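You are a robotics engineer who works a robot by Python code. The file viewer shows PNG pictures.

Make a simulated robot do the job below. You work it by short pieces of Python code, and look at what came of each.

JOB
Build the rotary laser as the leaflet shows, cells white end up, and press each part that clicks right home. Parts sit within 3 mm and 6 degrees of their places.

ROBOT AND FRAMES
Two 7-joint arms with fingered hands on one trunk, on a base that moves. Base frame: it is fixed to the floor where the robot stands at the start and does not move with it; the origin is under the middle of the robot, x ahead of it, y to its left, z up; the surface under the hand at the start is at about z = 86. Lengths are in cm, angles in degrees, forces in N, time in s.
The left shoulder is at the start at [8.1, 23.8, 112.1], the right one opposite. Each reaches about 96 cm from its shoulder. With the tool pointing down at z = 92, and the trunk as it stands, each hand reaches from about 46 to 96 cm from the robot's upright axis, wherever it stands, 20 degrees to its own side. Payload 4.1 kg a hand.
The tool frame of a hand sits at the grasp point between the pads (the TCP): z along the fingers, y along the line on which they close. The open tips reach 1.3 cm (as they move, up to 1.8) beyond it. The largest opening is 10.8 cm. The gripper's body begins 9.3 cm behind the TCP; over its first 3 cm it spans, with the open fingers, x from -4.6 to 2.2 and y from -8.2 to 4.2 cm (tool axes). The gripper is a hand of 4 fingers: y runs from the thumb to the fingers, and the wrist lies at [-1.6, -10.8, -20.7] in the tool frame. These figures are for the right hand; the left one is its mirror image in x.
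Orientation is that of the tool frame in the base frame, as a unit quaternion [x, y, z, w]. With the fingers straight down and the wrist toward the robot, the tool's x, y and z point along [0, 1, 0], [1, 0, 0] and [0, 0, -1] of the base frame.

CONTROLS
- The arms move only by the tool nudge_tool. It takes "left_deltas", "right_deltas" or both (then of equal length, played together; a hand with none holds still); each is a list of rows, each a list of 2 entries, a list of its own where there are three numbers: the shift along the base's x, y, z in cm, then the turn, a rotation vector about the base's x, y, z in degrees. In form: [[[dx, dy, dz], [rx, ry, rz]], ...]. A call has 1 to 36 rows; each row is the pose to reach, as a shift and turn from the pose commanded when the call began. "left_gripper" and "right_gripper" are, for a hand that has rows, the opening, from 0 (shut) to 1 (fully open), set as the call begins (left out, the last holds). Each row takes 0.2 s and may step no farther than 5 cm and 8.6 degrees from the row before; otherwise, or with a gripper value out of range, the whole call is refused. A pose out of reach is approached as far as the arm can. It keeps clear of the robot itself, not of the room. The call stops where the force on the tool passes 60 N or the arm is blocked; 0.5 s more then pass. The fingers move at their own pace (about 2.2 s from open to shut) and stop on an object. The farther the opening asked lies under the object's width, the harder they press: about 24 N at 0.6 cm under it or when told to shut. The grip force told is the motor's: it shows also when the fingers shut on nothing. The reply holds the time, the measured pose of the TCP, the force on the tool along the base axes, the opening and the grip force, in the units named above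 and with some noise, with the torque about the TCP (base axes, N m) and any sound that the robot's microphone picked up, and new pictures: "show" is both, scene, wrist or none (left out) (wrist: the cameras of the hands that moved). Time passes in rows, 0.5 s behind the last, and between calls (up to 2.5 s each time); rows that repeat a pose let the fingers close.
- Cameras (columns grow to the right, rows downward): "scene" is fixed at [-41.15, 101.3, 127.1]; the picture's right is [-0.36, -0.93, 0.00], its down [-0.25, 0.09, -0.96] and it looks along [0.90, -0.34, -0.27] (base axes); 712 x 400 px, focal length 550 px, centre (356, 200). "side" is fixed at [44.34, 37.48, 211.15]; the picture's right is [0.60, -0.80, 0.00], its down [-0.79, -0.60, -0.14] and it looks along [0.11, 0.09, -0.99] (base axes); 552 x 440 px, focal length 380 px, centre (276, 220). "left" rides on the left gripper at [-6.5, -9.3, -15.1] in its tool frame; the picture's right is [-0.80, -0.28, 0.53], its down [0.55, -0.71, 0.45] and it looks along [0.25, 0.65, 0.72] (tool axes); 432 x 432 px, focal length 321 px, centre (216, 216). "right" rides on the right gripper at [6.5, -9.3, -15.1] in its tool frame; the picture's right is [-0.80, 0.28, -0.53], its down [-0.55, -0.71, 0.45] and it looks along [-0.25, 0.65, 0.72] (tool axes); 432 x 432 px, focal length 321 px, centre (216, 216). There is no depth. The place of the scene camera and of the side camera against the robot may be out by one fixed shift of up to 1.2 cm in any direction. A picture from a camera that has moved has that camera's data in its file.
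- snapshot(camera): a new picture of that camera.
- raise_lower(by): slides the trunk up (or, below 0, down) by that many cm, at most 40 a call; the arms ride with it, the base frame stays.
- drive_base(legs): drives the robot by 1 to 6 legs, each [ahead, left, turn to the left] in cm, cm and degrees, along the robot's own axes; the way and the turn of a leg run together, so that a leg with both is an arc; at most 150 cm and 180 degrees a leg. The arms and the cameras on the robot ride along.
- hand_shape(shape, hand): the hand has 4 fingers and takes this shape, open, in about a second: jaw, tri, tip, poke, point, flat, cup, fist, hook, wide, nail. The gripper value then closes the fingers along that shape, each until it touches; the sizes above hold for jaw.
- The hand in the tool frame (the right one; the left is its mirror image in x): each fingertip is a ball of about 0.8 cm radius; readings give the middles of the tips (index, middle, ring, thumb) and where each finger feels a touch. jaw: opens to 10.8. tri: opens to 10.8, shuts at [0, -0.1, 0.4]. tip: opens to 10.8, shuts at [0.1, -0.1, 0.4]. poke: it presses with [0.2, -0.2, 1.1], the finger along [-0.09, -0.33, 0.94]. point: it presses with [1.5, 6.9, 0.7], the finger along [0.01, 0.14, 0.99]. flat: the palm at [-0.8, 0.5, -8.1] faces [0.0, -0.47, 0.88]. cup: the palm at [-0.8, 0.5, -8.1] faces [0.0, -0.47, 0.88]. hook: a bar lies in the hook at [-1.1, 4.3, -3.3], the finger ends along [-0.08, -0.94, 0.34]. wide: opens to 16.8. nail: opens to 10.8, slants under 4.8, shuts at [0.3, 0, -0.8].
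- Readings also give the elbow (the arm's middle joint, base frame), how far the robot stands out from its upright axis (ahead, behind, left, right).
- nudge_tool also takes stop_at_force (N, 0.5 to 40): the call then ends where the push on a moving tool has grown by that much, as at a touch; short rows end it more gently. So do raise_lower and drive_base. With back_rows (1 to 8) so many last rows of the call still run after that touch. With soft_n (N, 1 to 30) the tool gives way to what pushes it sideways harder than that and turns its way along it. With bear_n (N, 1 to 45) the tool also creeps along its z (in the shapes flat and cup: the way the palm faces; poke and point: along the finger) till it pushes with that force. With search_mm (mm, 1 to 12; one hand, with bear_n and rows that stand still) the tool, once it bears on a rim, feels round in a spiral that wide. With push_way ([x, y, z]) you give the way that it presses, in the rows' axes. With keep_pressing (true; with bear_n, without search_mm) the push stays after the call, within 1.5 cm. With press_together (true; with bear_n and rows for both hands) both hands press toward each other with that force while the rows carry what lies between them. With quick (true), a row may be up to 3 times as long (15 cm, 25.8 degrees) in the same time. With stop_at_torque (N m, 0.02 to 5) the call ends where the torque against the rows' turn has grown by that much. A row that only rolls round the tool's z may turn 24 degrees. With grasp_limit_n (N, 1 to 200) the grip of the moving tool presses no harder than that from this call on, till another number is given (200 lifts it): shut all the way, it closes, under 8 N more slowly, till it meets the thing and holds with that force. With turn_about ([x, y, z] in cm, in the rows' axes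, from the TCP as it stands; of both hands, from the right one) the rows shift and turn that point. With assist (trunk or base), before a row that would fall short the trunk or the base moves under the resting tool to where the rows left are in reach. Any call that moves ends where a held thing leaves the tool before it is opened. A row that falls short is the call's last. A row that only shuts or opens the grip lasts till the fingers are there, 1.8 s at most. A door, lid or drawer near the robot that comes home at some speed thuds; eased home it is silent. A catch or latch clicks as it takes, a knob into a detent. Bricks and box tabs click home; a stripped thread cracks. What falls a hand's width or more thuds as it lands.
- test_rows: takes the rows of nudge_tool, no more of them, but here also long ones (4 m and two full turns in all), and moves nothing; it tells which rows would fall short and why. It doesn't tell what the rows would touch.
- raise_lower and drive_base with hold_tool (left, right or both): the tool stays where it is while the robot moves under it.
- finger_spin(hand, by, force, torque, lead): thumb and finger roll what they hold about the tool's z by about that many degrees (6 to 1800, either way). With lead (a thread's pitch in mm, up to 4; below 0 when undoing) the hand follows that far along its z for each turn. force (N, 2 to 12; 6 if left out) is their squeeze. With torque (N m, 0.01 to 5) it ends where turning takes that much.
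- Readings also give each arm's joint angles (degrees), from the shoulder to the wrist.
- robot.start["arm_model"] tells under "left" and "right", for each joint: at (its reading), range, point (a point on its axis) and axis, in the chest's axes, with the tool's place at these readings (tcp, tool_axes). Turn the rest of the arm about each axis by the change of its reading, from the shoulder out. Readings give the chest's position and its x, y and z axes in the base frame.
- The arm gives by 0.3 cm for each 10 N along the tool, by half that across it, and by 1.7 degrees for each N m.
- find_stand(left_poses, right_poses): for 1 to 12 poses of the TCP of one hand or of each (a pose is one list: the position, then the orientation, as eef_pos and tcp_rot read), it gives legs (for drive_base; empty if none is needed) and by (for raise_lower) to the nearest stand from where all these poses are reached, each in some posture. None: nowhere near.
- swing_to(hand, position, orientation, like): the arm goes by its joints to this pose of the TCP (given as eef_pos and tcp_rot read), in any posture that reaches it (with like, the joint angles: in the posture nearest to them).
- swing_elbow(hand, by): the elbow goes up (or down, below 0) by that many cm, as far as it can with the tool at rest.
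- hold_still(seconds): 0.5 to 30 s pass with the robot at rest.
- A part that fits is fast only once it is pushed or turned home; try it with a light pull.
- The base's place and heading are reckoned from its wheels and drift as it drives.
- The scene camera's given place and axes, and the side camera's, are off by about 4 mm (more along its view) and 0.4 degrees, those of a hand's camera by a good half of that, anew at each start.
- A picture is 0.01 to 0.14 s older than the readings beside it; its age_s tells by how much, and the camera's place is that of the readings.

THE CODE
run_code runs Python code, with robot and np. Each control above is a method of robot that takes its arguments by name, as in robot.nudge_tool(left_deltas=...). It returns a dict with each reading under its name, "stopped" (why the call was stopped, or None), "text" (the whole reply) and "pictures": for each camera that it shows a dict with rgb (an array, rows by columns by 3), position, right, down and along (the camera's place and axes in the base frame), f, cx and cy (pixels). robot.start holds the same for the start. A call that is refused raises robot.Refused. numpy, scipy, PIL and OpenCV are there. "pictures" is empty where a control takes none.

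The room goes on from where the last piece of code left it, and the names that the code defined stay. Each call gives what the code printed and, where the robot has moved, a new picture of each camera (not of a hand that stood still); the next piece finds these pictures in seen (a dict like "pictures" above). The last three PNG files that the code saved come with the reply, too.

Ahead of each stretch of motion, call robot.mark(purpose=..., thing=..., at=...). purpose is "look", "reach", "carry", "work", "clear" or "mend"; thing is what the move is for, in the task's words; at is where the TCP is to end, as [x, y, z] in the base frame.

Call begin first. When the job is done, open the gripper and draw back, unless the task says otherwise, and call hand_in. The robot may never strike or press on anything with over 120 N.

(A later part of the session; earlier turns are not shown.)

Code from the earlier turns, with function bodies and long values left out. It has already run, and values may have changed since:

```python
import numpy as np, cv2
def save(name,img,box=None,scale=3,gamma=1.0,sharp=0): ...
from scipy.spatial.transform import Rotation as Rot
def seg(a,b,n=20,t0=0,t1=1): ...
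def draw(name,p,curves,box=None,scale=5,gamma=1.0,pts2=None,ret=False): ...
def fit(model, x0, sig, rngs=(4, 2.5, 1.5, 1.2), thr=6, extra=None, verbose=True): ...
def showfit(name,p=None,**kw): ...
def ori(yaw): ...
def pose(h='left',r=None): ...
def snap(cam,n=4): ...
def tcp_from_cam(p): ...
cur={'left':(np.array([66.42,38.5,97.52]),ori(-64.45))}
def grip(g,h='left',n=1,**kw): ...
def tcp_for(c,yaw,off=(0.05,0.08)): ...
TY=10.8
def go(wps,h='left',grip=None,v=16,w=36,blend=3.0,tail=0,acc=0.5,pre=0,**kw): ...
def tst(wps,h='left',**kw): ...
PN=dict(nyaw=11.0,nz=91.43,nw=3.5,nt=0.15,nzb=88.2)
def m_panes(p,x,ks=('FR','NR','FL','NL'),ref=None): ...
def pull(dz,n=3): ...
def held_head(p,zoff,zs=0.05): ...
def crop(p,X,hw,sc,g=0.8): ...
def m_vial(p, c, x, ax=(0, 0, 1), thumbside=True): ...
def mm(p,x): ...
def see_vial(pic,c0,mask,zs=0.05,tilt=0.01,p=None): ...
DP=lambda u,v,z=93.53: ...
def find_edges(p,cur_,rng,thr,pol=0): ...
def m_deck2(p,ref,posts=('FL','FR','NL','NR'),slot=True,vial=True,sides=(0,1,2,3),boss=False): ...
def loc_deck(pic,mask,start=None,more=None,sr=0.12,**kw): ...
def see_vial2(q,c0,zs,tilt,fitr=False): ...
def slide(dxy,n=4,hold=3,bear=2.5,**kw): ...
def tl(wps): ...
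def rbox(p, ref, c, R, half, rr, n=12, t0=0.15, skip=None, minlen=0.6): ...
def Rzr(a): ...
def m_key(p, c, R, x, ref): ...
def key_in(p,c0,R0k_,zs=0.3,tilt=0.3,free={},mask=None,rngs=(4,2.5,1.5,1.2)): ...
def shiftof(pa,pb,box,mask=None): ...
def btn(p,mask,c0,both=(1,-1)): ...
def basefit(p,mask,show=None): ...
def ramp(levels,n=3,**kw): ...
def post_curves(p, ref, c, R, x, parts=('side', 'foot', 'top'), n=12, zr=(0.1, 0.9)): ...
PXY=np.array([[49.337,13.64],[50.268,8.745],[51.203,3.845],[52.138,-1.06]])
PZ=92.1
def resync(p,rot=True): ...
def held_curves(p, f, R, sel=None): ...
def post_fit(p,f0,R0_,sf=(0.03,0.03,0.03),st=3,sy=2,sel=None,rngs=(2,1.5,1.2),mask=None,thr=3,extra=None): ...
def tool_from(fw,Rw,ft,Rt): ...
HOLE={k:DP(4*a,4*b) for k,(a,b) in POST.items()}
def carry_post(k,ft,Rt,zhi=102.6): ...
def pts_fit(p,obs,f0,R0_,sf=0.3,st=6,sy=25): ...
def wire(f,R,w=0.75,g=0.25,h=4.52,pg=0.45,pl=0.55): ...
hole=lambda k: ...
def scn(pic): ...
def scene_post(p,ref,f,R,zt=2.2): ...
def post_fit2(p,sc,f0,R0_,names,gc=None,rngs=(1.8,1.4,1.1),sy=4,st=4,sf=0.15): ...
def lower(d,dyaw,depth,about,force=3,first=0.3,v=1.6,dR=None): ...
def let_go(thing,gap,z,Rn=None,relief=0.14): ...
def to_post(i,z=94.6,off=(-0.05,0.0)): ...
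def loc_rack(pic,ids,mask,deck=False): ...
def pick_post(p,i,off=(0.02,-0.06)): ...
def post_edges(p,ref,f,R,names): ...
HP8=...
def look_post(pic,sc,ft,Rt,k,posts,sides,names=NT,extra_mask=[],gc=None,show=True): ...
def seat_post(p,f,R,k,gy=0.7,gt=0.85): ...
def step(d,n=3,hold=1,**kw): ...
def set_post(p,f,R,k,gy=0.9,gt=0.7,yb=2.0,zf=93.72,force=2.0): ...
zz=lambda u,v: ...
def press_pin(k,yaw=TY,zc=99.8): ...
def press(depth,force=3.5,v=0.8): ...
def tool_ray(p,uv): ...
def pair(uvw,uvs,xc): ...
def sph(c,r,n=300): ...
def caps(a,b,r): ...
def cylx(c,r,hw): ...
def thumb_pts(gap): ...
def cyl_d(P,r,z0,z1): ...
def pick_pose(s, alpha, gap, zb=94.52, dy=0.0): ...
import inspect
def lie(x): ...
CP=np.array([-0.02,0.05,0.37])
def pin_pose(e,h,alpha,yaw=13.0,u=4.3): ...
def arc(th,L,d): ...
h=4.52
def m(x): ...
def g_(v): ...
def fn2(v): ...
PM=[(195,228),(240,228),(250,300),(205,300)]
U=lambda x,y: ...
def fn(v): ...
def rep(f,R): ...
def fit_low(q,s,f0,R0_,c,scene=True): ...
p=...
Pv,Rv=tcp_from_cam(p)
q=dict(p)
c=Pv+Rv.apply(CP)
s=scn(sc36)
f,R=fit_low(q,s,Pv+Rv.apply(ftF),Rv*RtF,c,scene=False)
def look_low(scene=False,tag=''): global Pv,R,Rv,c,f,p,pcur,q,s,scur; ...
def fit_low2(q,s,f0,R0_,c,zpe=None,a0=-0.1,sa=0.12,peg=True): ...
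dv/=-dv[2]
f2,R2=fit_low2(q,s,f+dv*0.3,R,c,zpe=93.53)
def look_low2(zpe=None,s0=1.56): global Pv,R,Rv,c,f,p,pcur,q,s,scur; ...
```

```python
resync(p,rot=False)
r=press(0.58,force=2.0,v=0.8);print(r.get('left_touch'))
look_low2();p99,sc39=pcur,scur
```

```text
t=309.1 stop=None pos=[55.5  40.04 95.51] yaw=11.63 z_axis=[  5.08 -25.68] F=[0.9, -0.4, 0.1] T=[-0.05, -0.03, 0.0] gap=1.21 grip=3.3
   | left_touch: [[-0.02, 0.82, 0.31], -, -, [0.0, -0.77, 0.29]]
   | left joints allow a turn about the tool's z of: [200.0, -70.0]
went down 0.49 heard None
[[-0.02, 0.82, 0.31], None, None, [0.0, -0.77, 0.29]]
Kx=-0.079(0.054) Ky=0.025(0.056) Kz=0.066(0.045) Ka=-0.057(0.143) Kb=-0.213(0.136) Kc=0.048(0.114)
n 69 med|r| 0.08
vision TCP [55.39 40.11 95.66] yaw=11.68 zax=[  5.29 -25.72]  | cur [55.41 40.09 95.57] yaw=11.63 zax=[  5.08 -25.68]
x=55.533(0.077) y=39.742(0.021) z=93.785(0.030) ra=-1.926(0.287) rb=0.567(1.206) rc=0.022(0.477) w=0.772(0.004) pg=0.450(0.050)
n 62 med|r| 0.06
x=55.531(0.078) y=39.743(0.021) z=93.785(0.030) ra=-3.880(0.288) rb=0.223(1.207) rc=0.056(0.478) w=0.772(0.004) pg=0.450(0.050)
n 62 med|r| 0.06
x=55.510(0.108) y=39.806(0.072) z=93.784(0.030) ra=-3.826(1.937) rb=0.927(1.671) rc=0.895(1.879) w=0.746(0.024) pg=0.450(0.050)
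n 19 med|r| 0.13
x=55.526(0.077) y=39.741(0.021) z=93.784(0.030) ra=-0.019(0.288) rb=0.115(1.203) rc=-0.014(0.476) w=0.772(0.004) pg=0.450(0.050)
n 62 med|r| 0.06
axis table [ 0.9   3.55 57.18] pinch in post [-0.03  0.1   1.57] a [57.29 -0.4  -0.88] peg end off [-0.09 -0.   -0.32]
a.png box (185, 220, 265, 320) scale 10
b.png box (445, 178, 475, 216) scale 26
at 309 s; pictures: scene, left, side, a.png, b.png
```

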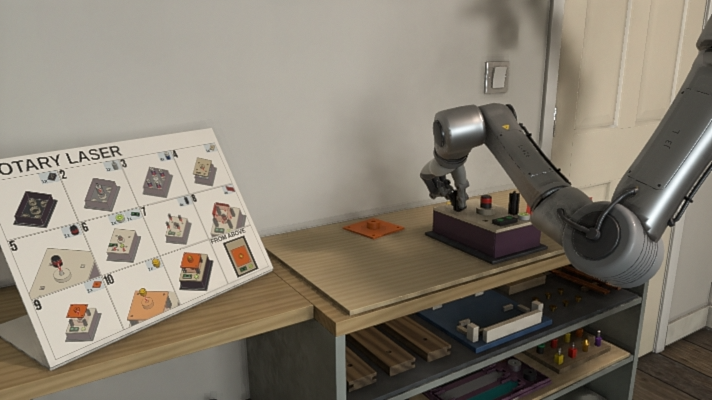

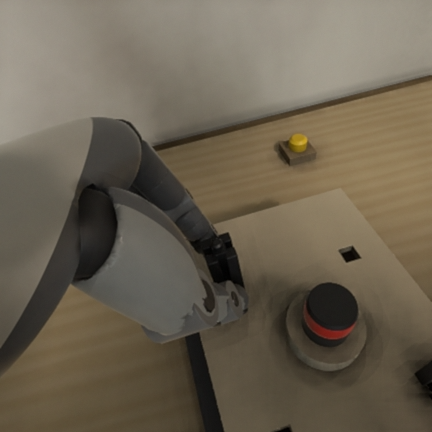

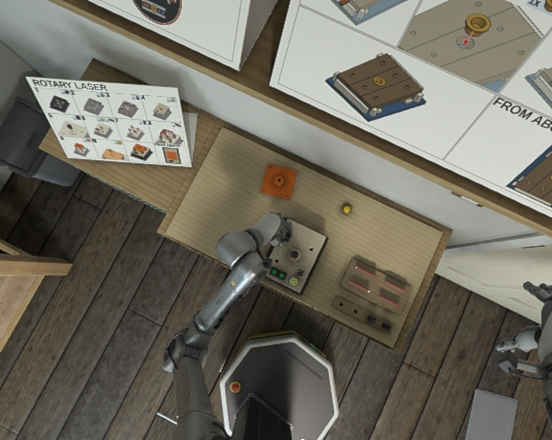

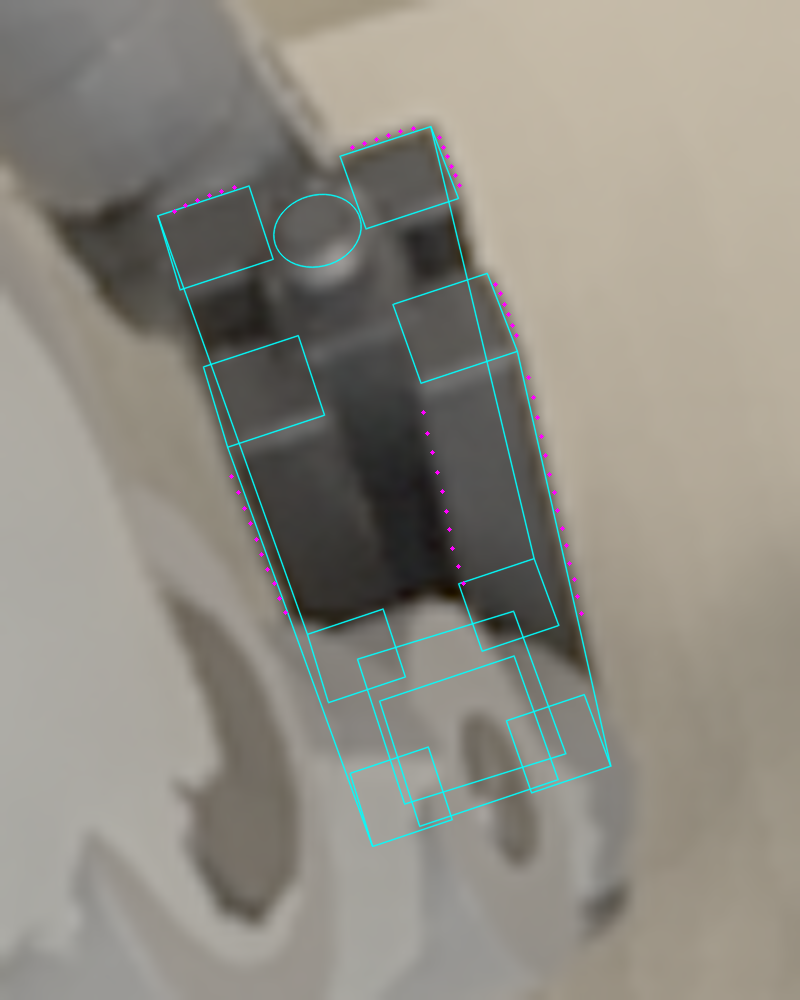

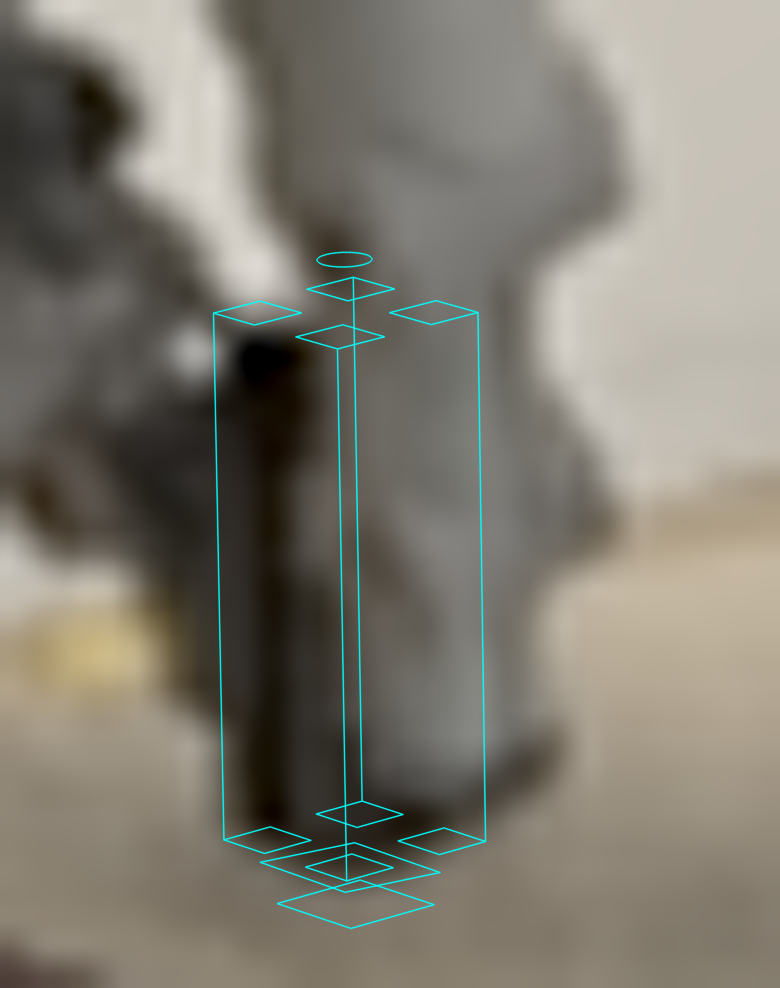

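```python
resync(p,rot=False)
robot.mark(purpose="work",thing="post",at=[55.42,39.98,95.3])
d=Rzr(TY).apply([0.03,-0.11,0])
r=lower(d[:2],0,0.5,f,force=4.0,first=0.08,v=0.7)
print(r.get('left_touch'))
look_low2();p100,sc40=pcur,scur
```

```text
t=310.9 stop=stopped in row 6 (left hand): the force on the tool changed by as much as was asked; the commanded pose now lies on the row's line, as far along as the tool got pos=[55.7  40.04 95.29] yaw=11.45 z_axis=[  4.97 -25.77] F=[0.2, -0.1, 1.9] T=[0.01, 0.02, 0.0] gap=1.21 grip=3.0
   | left_touch: [[0.01, 0.81, 0.43], -, -, [0.02, -0.78, 0.31]]
   | left joints allow a turn about the tool's z of: [200.0, -70.0]
   | heard: snap
   | stopped in row 6 (left hand): the force on the tool changed by as much as was asked; the commanded pose now lies on the row's line, as far along as the tool got
went down 0.22 snap
[[0.01, 0.81, 0.43], None, None, [0.02, -0.78, 0.31]]
Kx=-0.078(0.055) Ky=-0.023(0.054) Kz=-0.141(0.045) Ka=0.006(0.142) Kb=-0.266(0.136) Kc=0.146(0.118)
n 68 med|r| 0.09
vision TCP [55.44 40.01 95.35] yaw=11.60 zax=[  5.27 -25.75]  | cur [55.44 40.01 95.44] yaw=11.45 zax=[  4.97 -25.77]
x=55.556(0.078) y=39.727(0.023) z=93.472(0.029) ra=3.758(0.298) rb=1.350(1.234) rc=0.320(0.760) w=0.778(0.005) pg=0.450(0.050)
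n 56 med|r| 0.09
x=55.568(0.076) y=39.721(0.022) z=93.473(0.029) ra=1.799(0.299) rb=0.880(1.197) rc=-0.245(0.495) w=0.777(0.004) pg=0.450(0.050)
n 60 med|r| 0.08
x=55.566(0.075) y=39.722(0.022) z=93.472(0.029) ra=-0.154(0.300) rb=0.538(1.195) rc=-0.225(0.496) w=0.777(0.004) pg=0.450(0.050)
n 60 med|r| 0.08
x=55.565(0.075) y=39.722(0.022) z=93.472(0.029) ra=0.009(0.302) rb=0.040(1.195) rc=0.005(0.495) w=0.777(0.004) pg=0.450(0.050)
n 60 med|r| 0.08
axis table [ 1.46 -0.37 57.28] pinch in post [-0.06  0.13  1.55] a [57.28 -0.65 -1.46] peg end off [-0.06  0.01 -0.64]
a.png box (185, 220, 265, 320) scale 10
b.png box (445, 178, 475, 216) scale 26
at 311 s; pictures: scene, side, a.png, b.png
```

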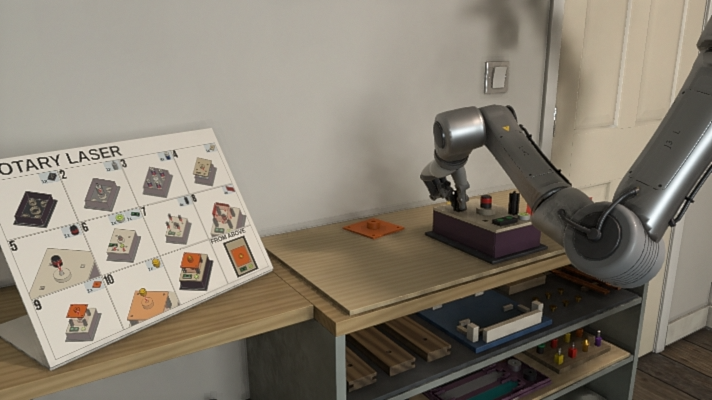

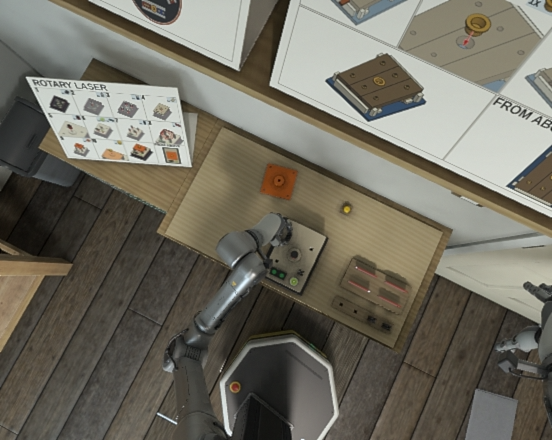

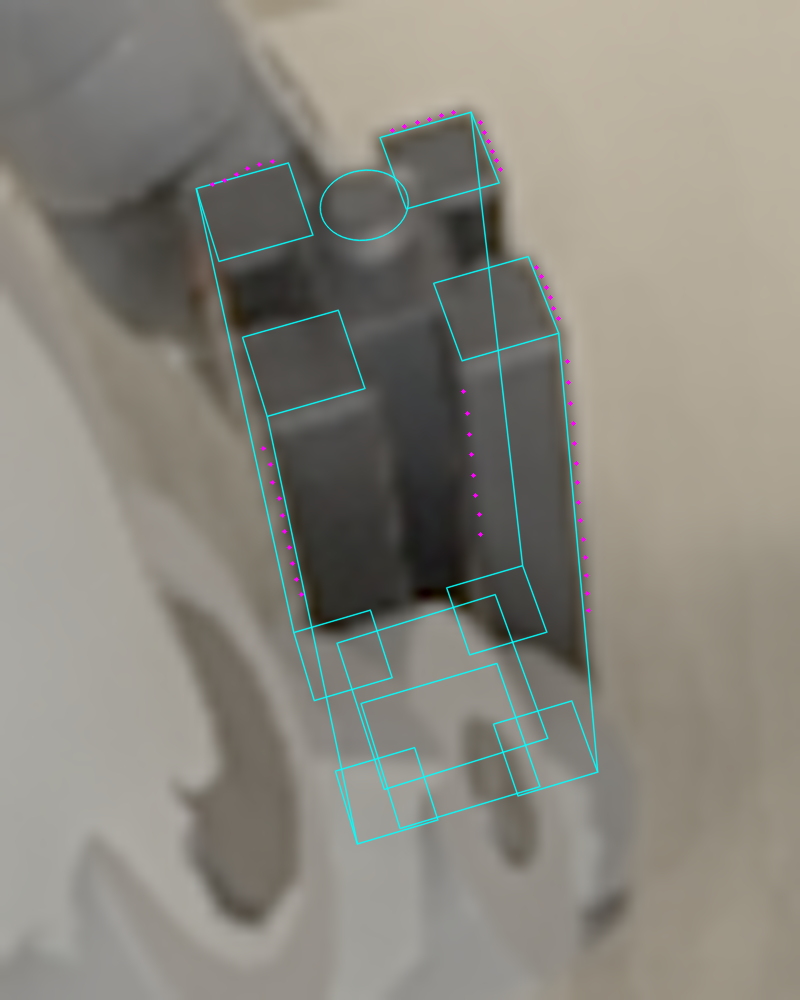

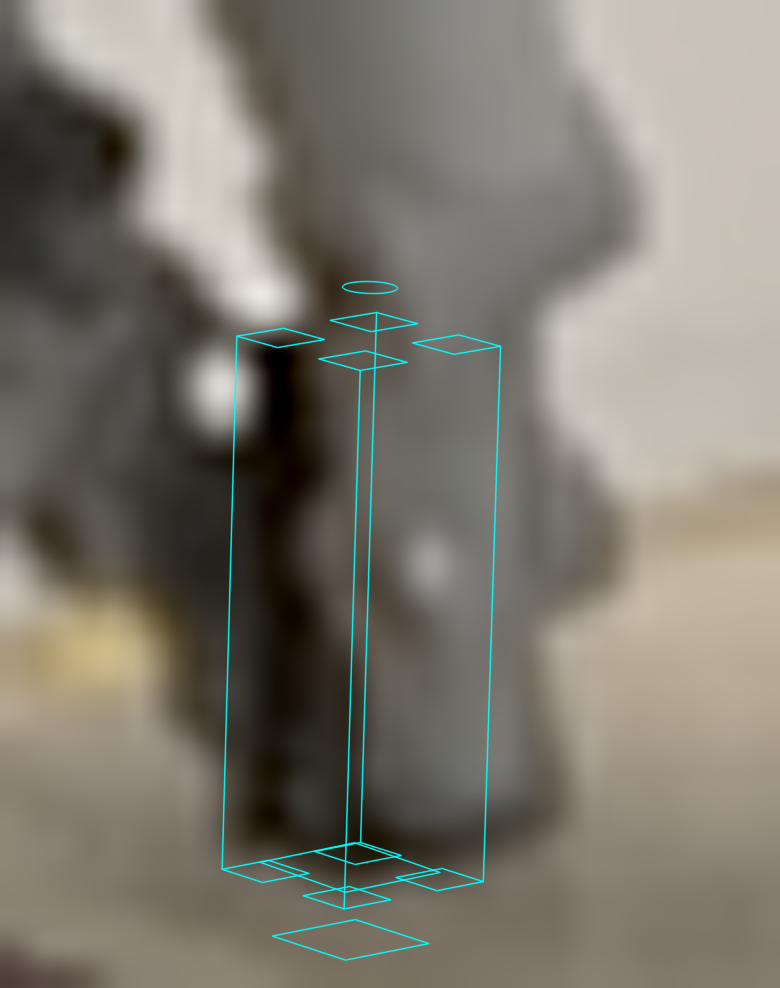

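```python
resync(p,rot=False)
robot.mark(purpose="clear",thing="post",at=[55.44,40.0,95.35])
r=grip(2.8,n=1);print(r.get('heard'),r.get('left_touch'))
p101=snap('left');sc41=snap('scene')
save('a.png',p101['rgb'],box=(180,220,280,330),scale=9,gamma=0.45)
save('b.png',sc41['rgb'],box=(430,170,530,230),scale=10,gamma=0.6)
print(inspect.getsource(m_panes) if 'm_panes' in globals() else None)
print(PN)
```

```text
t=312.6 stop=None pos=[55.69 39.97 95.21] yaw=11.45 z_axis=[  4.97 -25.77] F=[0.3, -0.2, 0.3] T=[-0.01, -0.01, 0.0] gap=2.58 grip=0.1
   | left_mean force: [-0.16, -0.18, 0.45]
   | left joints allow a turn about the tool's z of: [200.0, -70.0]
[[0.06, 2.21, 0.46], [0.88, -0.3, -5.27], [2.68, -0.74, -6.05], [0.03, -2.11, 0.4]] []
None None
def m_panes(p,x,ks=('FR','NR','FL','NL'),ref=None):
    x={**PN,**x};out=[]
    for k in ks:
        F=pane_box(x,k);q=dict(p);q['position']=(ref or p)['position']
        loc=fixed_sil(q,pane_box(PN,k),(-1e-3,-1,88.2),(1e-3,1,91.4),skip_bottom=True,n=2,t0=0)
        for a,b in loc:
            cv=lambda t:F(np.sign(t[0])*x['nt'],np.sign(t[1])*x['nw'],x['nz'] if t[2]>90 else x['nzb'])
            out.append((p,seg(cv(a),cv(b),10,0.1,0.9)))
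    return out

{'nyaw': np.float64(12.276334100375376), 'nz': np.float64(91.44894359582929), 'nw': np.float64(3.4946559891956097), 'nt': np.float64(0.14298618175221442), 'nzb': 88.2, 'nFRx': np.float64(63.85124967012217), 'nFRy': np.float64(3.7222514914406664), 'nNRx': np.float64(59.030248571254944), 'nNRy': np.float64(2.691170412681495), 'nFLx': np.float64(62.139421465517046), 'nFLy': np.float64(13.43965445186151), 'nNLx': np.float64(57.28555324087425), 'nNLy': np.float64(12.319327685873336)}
at 313 s; pictures: scene, left, side, a.png, b.png
```

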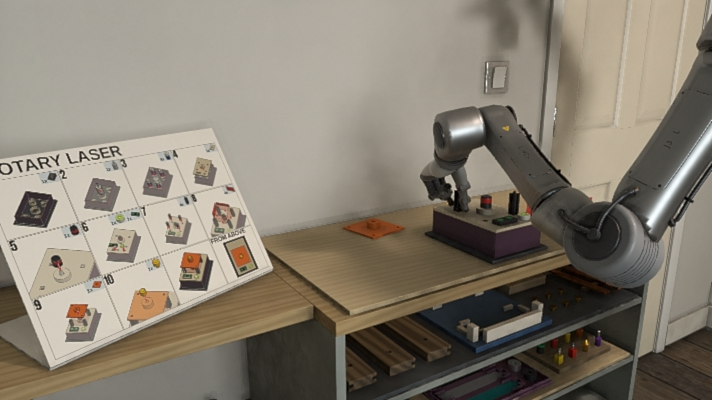

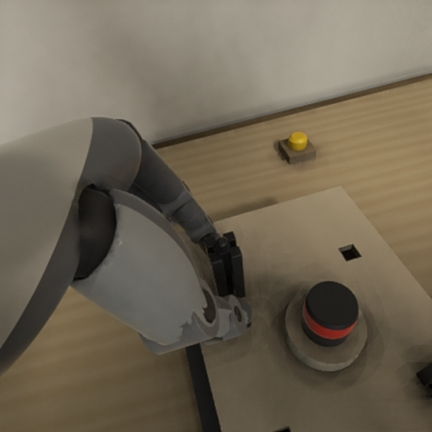

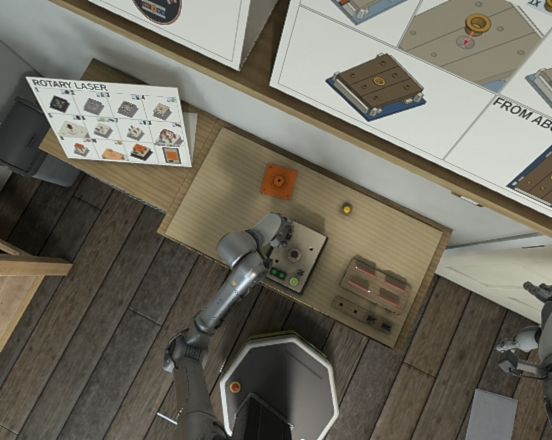

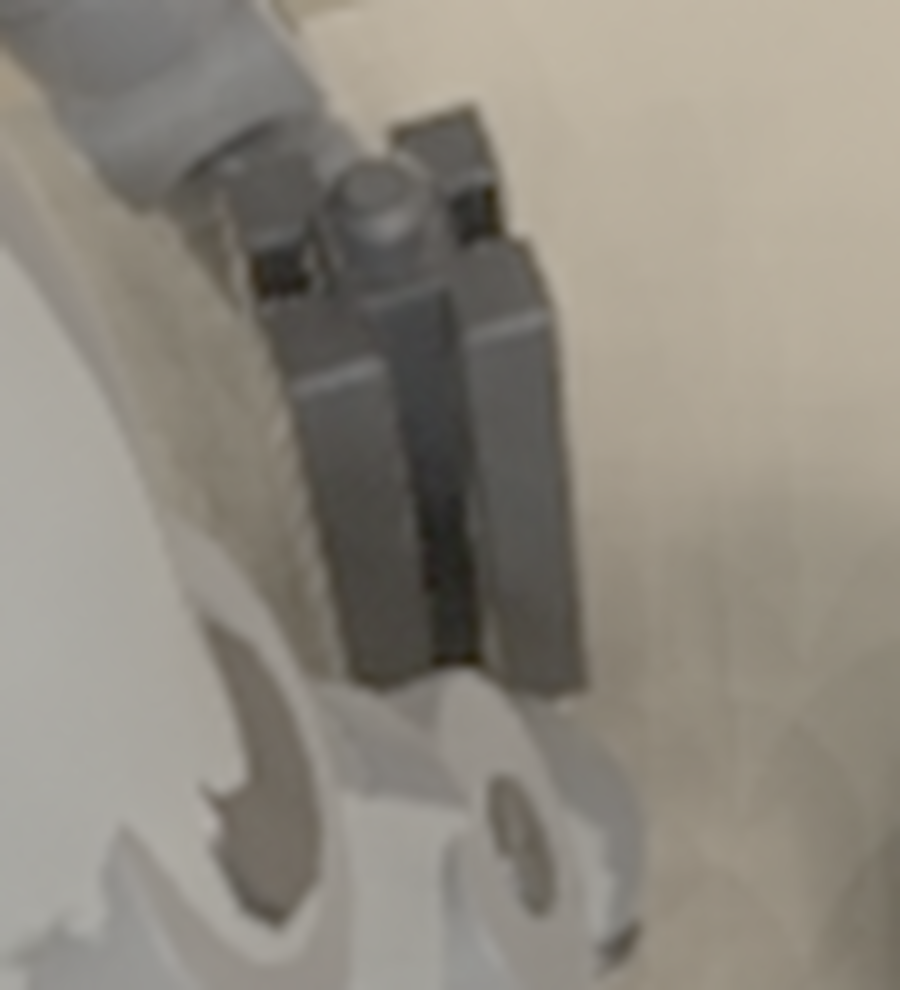

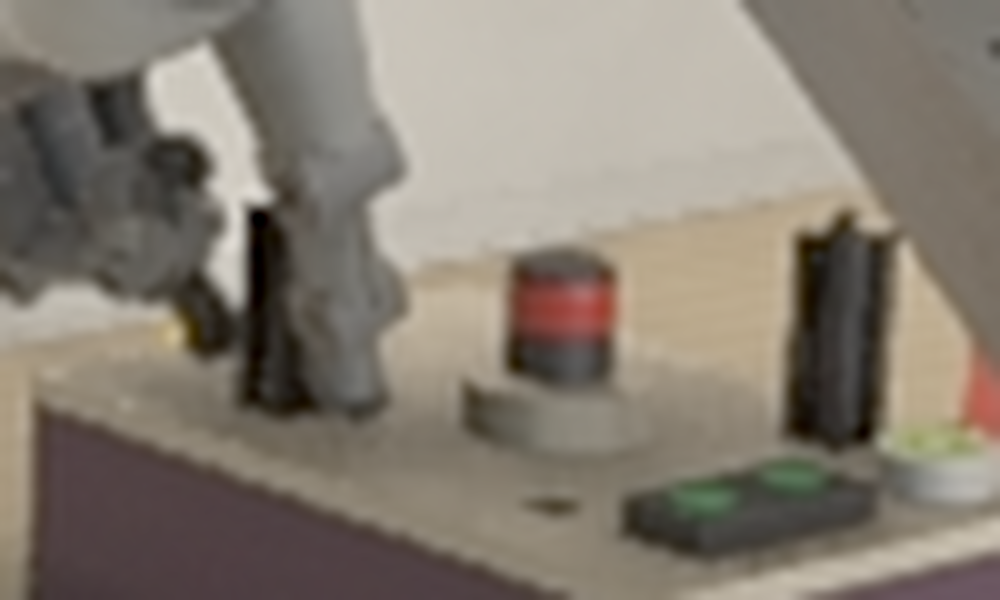

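```python
Pc,Rc=cur['left']
T=tcp_for([*PXY[2],94.6],TY,off=(-0.1,0.08))
wp=[((Pc[0],Pc[1],100.6),None),((Pc[0]-0.6,Pc[1]-5,102.2),Rot.from_rotvec(-np.radians(14)*Rzr(TY).apply([1,0,0]))*ori(TY)),((T[0]+0.6,T[1]+14,101.5),ori(TY)),((T[0],T[1]+1,97.6),None),(T,None)]
tst(wp)
robot.mark(purpose="reach",thing="post",at=[float(T[0]),float(T[1]),91.5])
r=go(wp,v=16,w=40,blend=1.2,acc=0.7,tail=1);print(r.get('heard'))
p102=snap('left');sc42=snap('scene')
import dis
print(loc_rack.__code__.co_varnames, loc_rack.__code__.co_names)
save('a.png',p102['rgb'],scale=2.4,gamma=0.7)
save('b.png',sc42['rgb'],box=(430,170,570,250),scale=8,gamma=0.6)
```

```text
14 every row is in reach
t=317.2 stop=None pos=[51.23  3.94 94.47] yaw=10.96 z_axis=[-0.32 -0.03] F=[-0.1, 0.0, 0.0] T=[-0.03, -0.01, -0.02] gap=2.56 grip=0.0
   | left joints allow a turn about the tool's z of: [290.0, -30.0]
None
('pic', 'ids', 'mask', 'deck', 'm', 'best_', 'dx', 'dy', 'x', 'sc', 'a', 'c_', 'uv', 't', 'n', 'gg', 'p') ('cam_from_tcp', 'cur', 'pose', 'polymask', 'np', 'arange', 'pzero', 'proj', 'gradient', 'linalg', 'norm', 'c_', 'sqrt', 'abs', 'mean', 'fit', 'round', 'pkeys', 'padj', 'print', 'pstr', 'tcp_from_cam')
at 317 s; pictures: scene, left, side, a.png, b.png
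```

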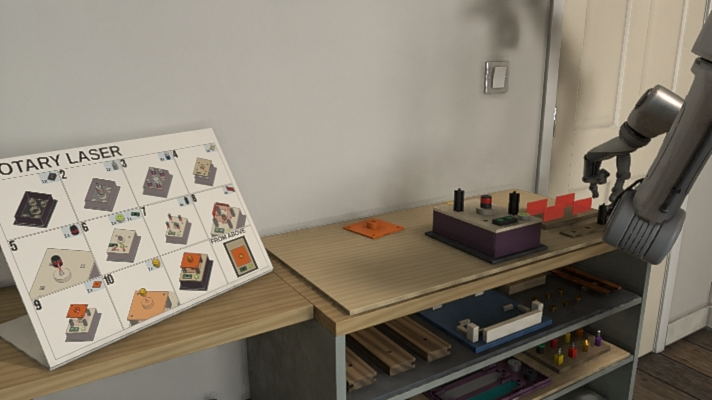

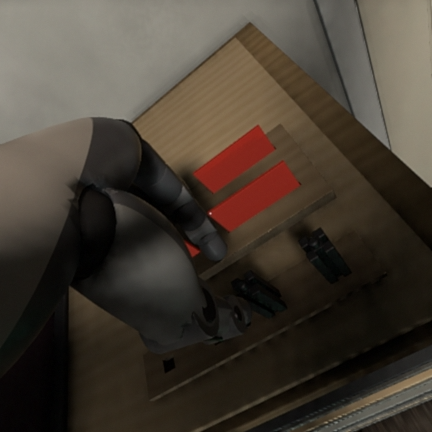

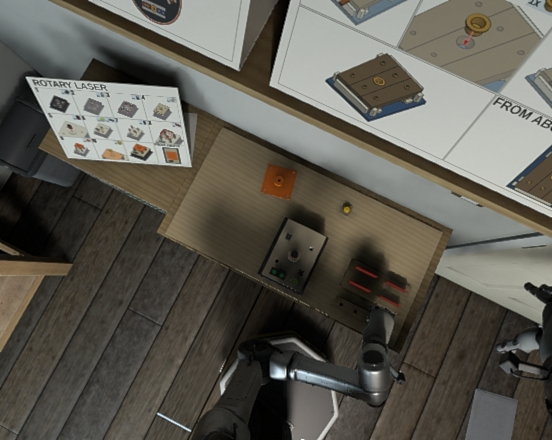

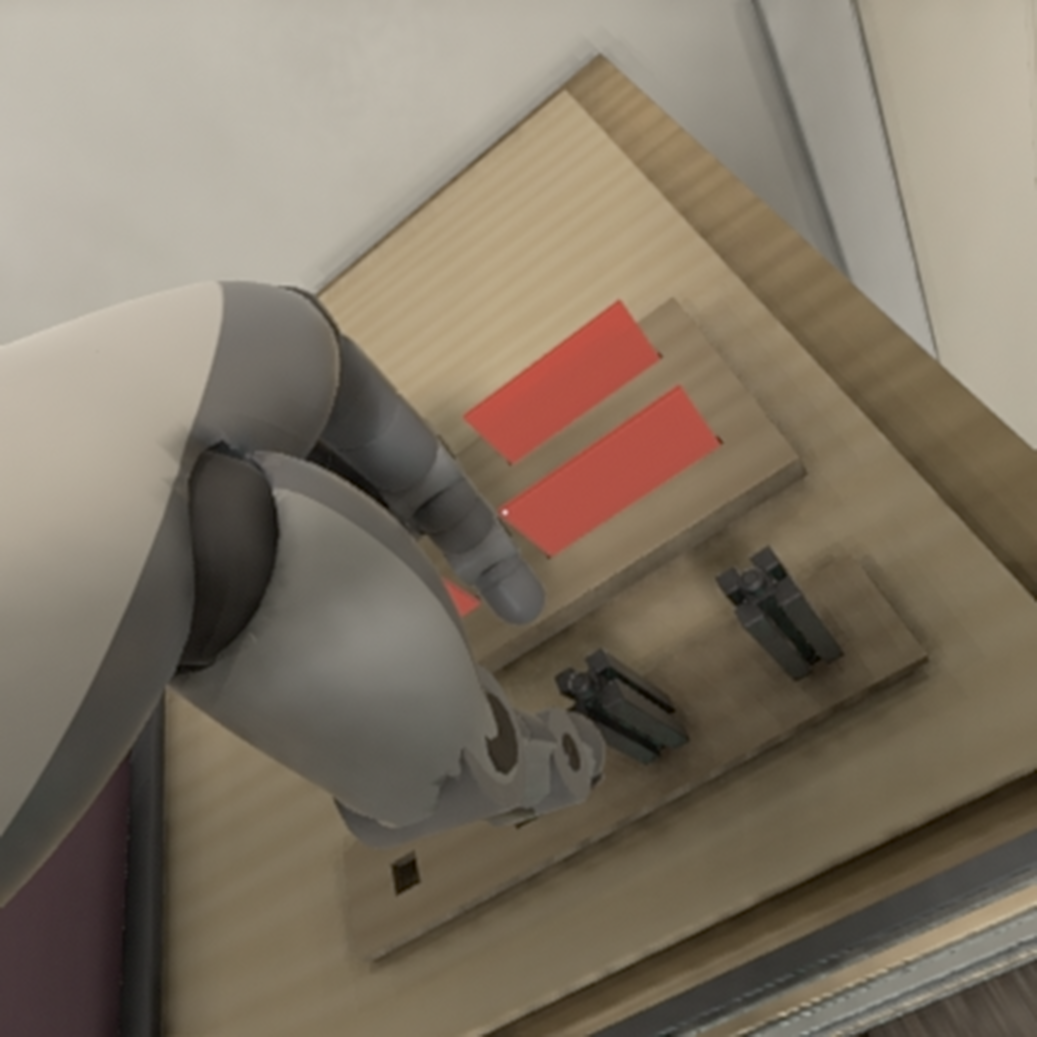

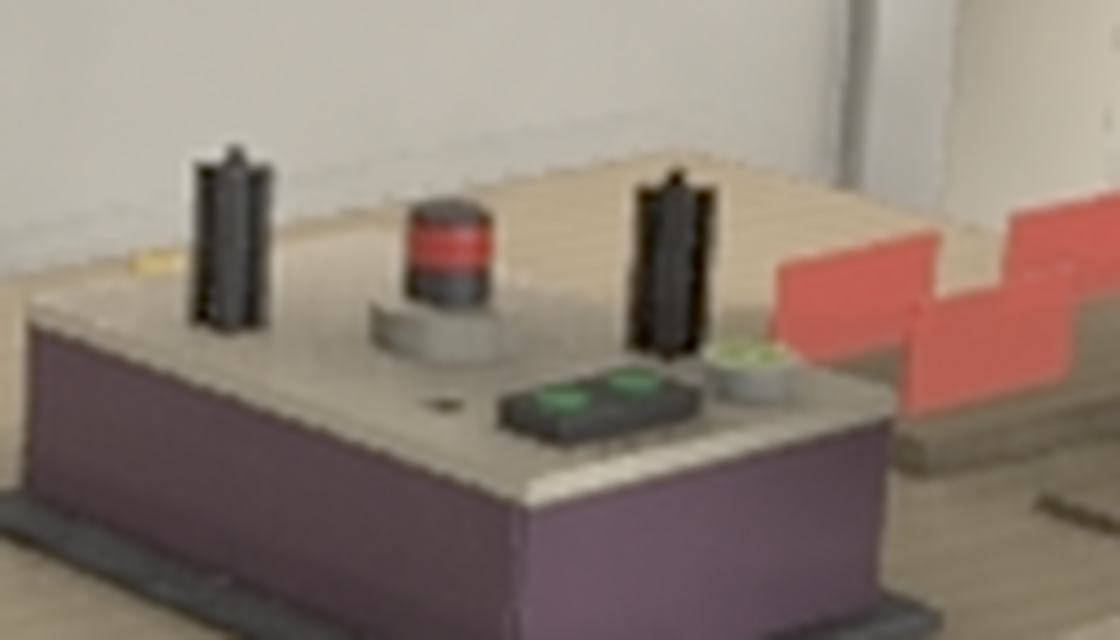

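```python
p=loc_rack(p102,[2,3],[HP8])
showfit('a.png',box=(200,110,400,330),scale=5,gamma=0.55)
q=dict(p)
draw('b.png',q,wire(np.r_[PXY[2],PZ-4.52],Rzr(TY))+wire(np.r_[PXY[3],PZ-4.52],Rzr(TY)),box=(220,215,360,325),scale=8,gamma=0.5)
```

```text
Kx=-0.052(0.051) Ky=0.070(0.039) Kz=-0.073(0.043) Ka=0.115(0.098) Kb=-0.135(0.122) Kc=-0.030(0.106)
n 88 med|r| 0.23
[51.09  4.02 94.56] yaw=10.93 zax=[-0.19  0.08] | [51.11  3.93 94.6 ] yaw=10.80 zax=[-0.  0.]
a.png box (200, 110, 400, 330) scale 5
b.png box (220, 215, 360, 325) scale 8
at 317 s; pictures: a.png, b.png
```

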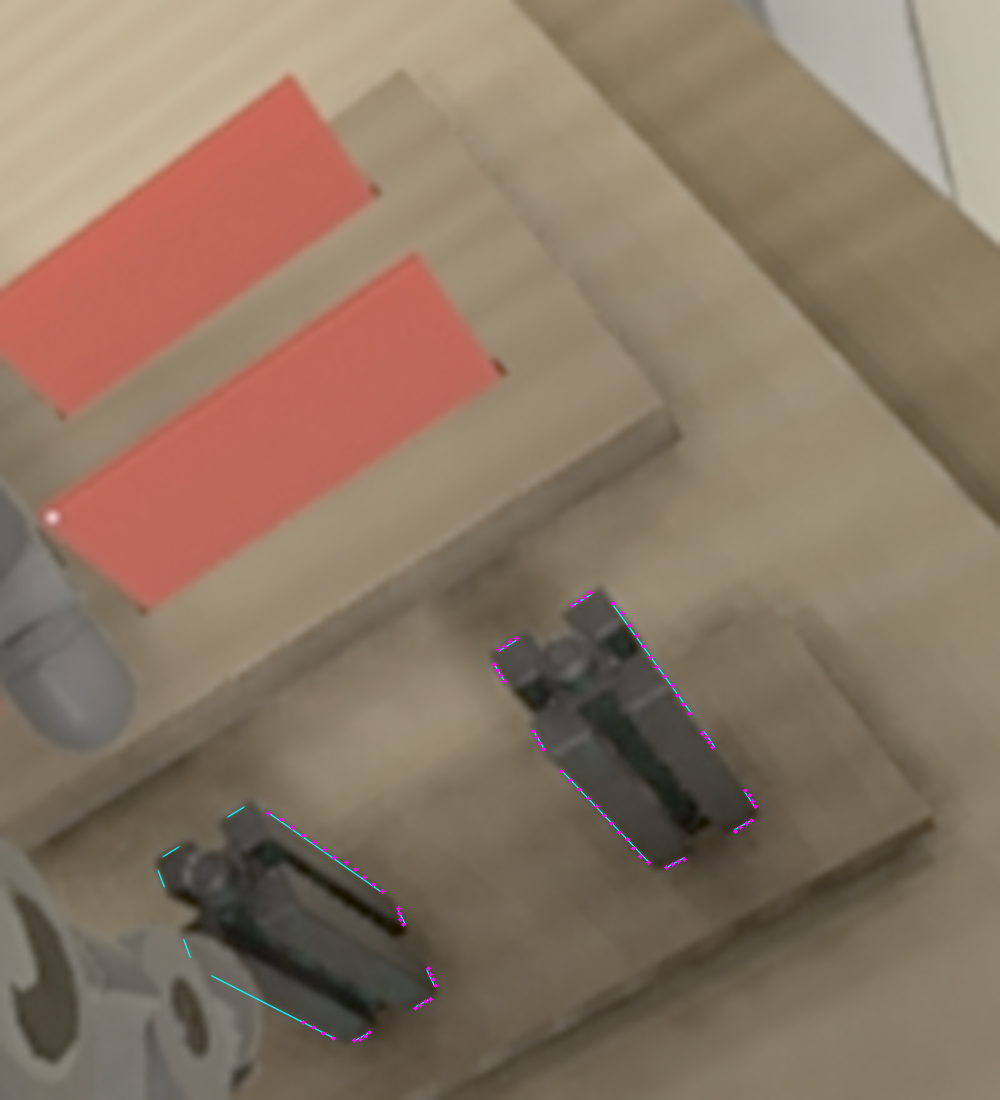

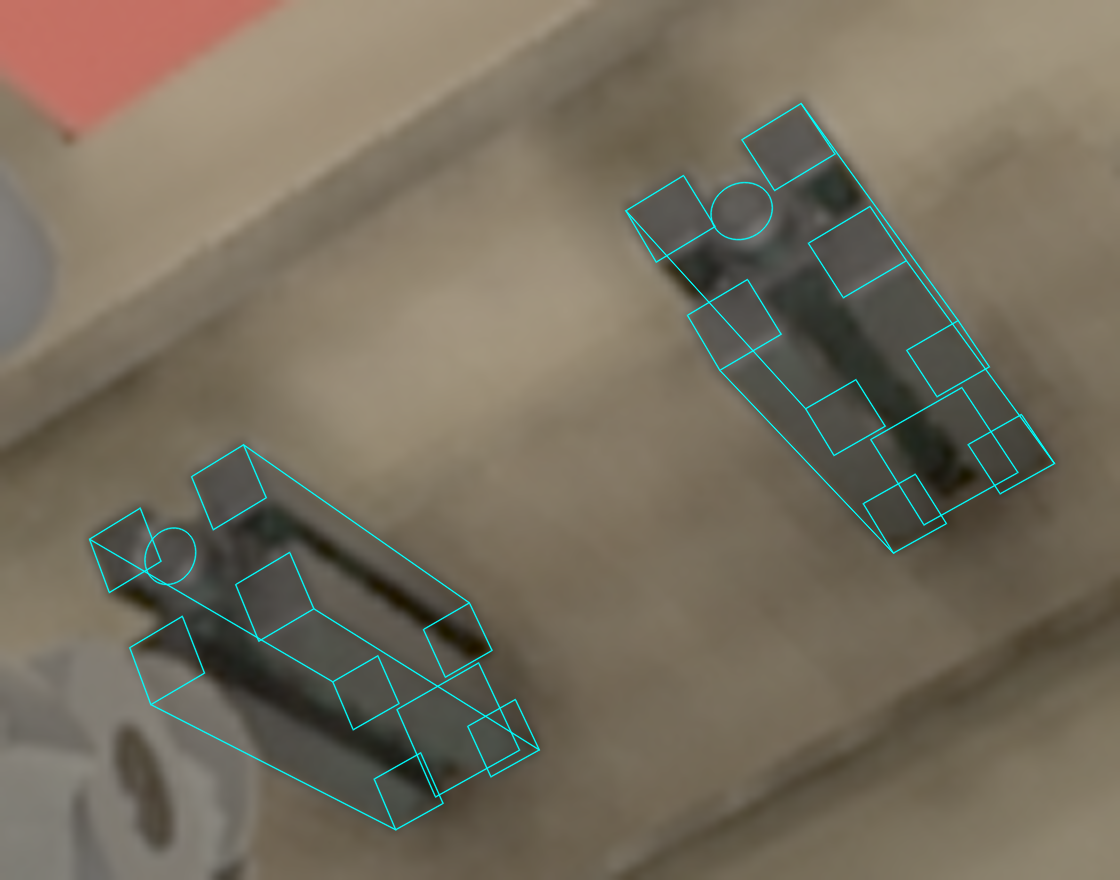

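```python
def pick_post(p,i,off=(-0.11,0.1),z=90.46):
    resync(p)
    T=tcp_for([*PXY[i],z],TY,off=off)
    robot.mark(purpose="reach",thing="post",at=[float(t) for t in T])
    r=go([(np.r_[T[:2],93.7],ori(TY)),(T,None)],v=6,blend=0.5,acc=0.35)
    if r.get('left_touch') or r.get('heard'): print('TOUCH');return r
    return grip(0.0,n=1,grasp_limit_n=3.5)
r=pick_post(p,2);print(r.get('heard'))
p103=snap('left',6)
save('a.png',p103['rgb'],box=(180,220,290,330),scale=9,gamma=0.45)
```

```text
t=318.7 stop=None pos=[51.2   3.82 90.42] yaw=10.96 z_axis=[-0.41  0.04] F=[1.1, -0.6, 0.3] T=[0.0, -0.01, 0.01] gap=2.56 grip=0.0
   | left joints allow a turn about the tool's z of: [290.0, -40.0]
t=320.0 stop=None pos=[51.2   3.81 90.46] yaw=10.96 z_axis=[-0.32 -0.03] F=[0.1, 0.1, -0.2] T=[0.01, 0.0, -0.04] gap=0.78 grip=3.1
   | left_mean force: [0.02, 0.18, 0.15]
   | left_touch: [[-0.1, 0.75, 0.52], -, -, [-0.05, -0.84, 0.28]]
   | left joints allow a turn about the tool's z of: [290.0, -40.0]
[[-0.11, 1.23, 0.37], [0.88, -0.41, -5.6], [2.69, -0.87, -6.39], [-0.08, -1.34, 0.28]] [('left_touch', [[-0.1, 0.75, 0.52], None, None, [-0.05, -0.84, 0.28]])]
None
at 320 s; pictures: scene, left, side, a.png
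```

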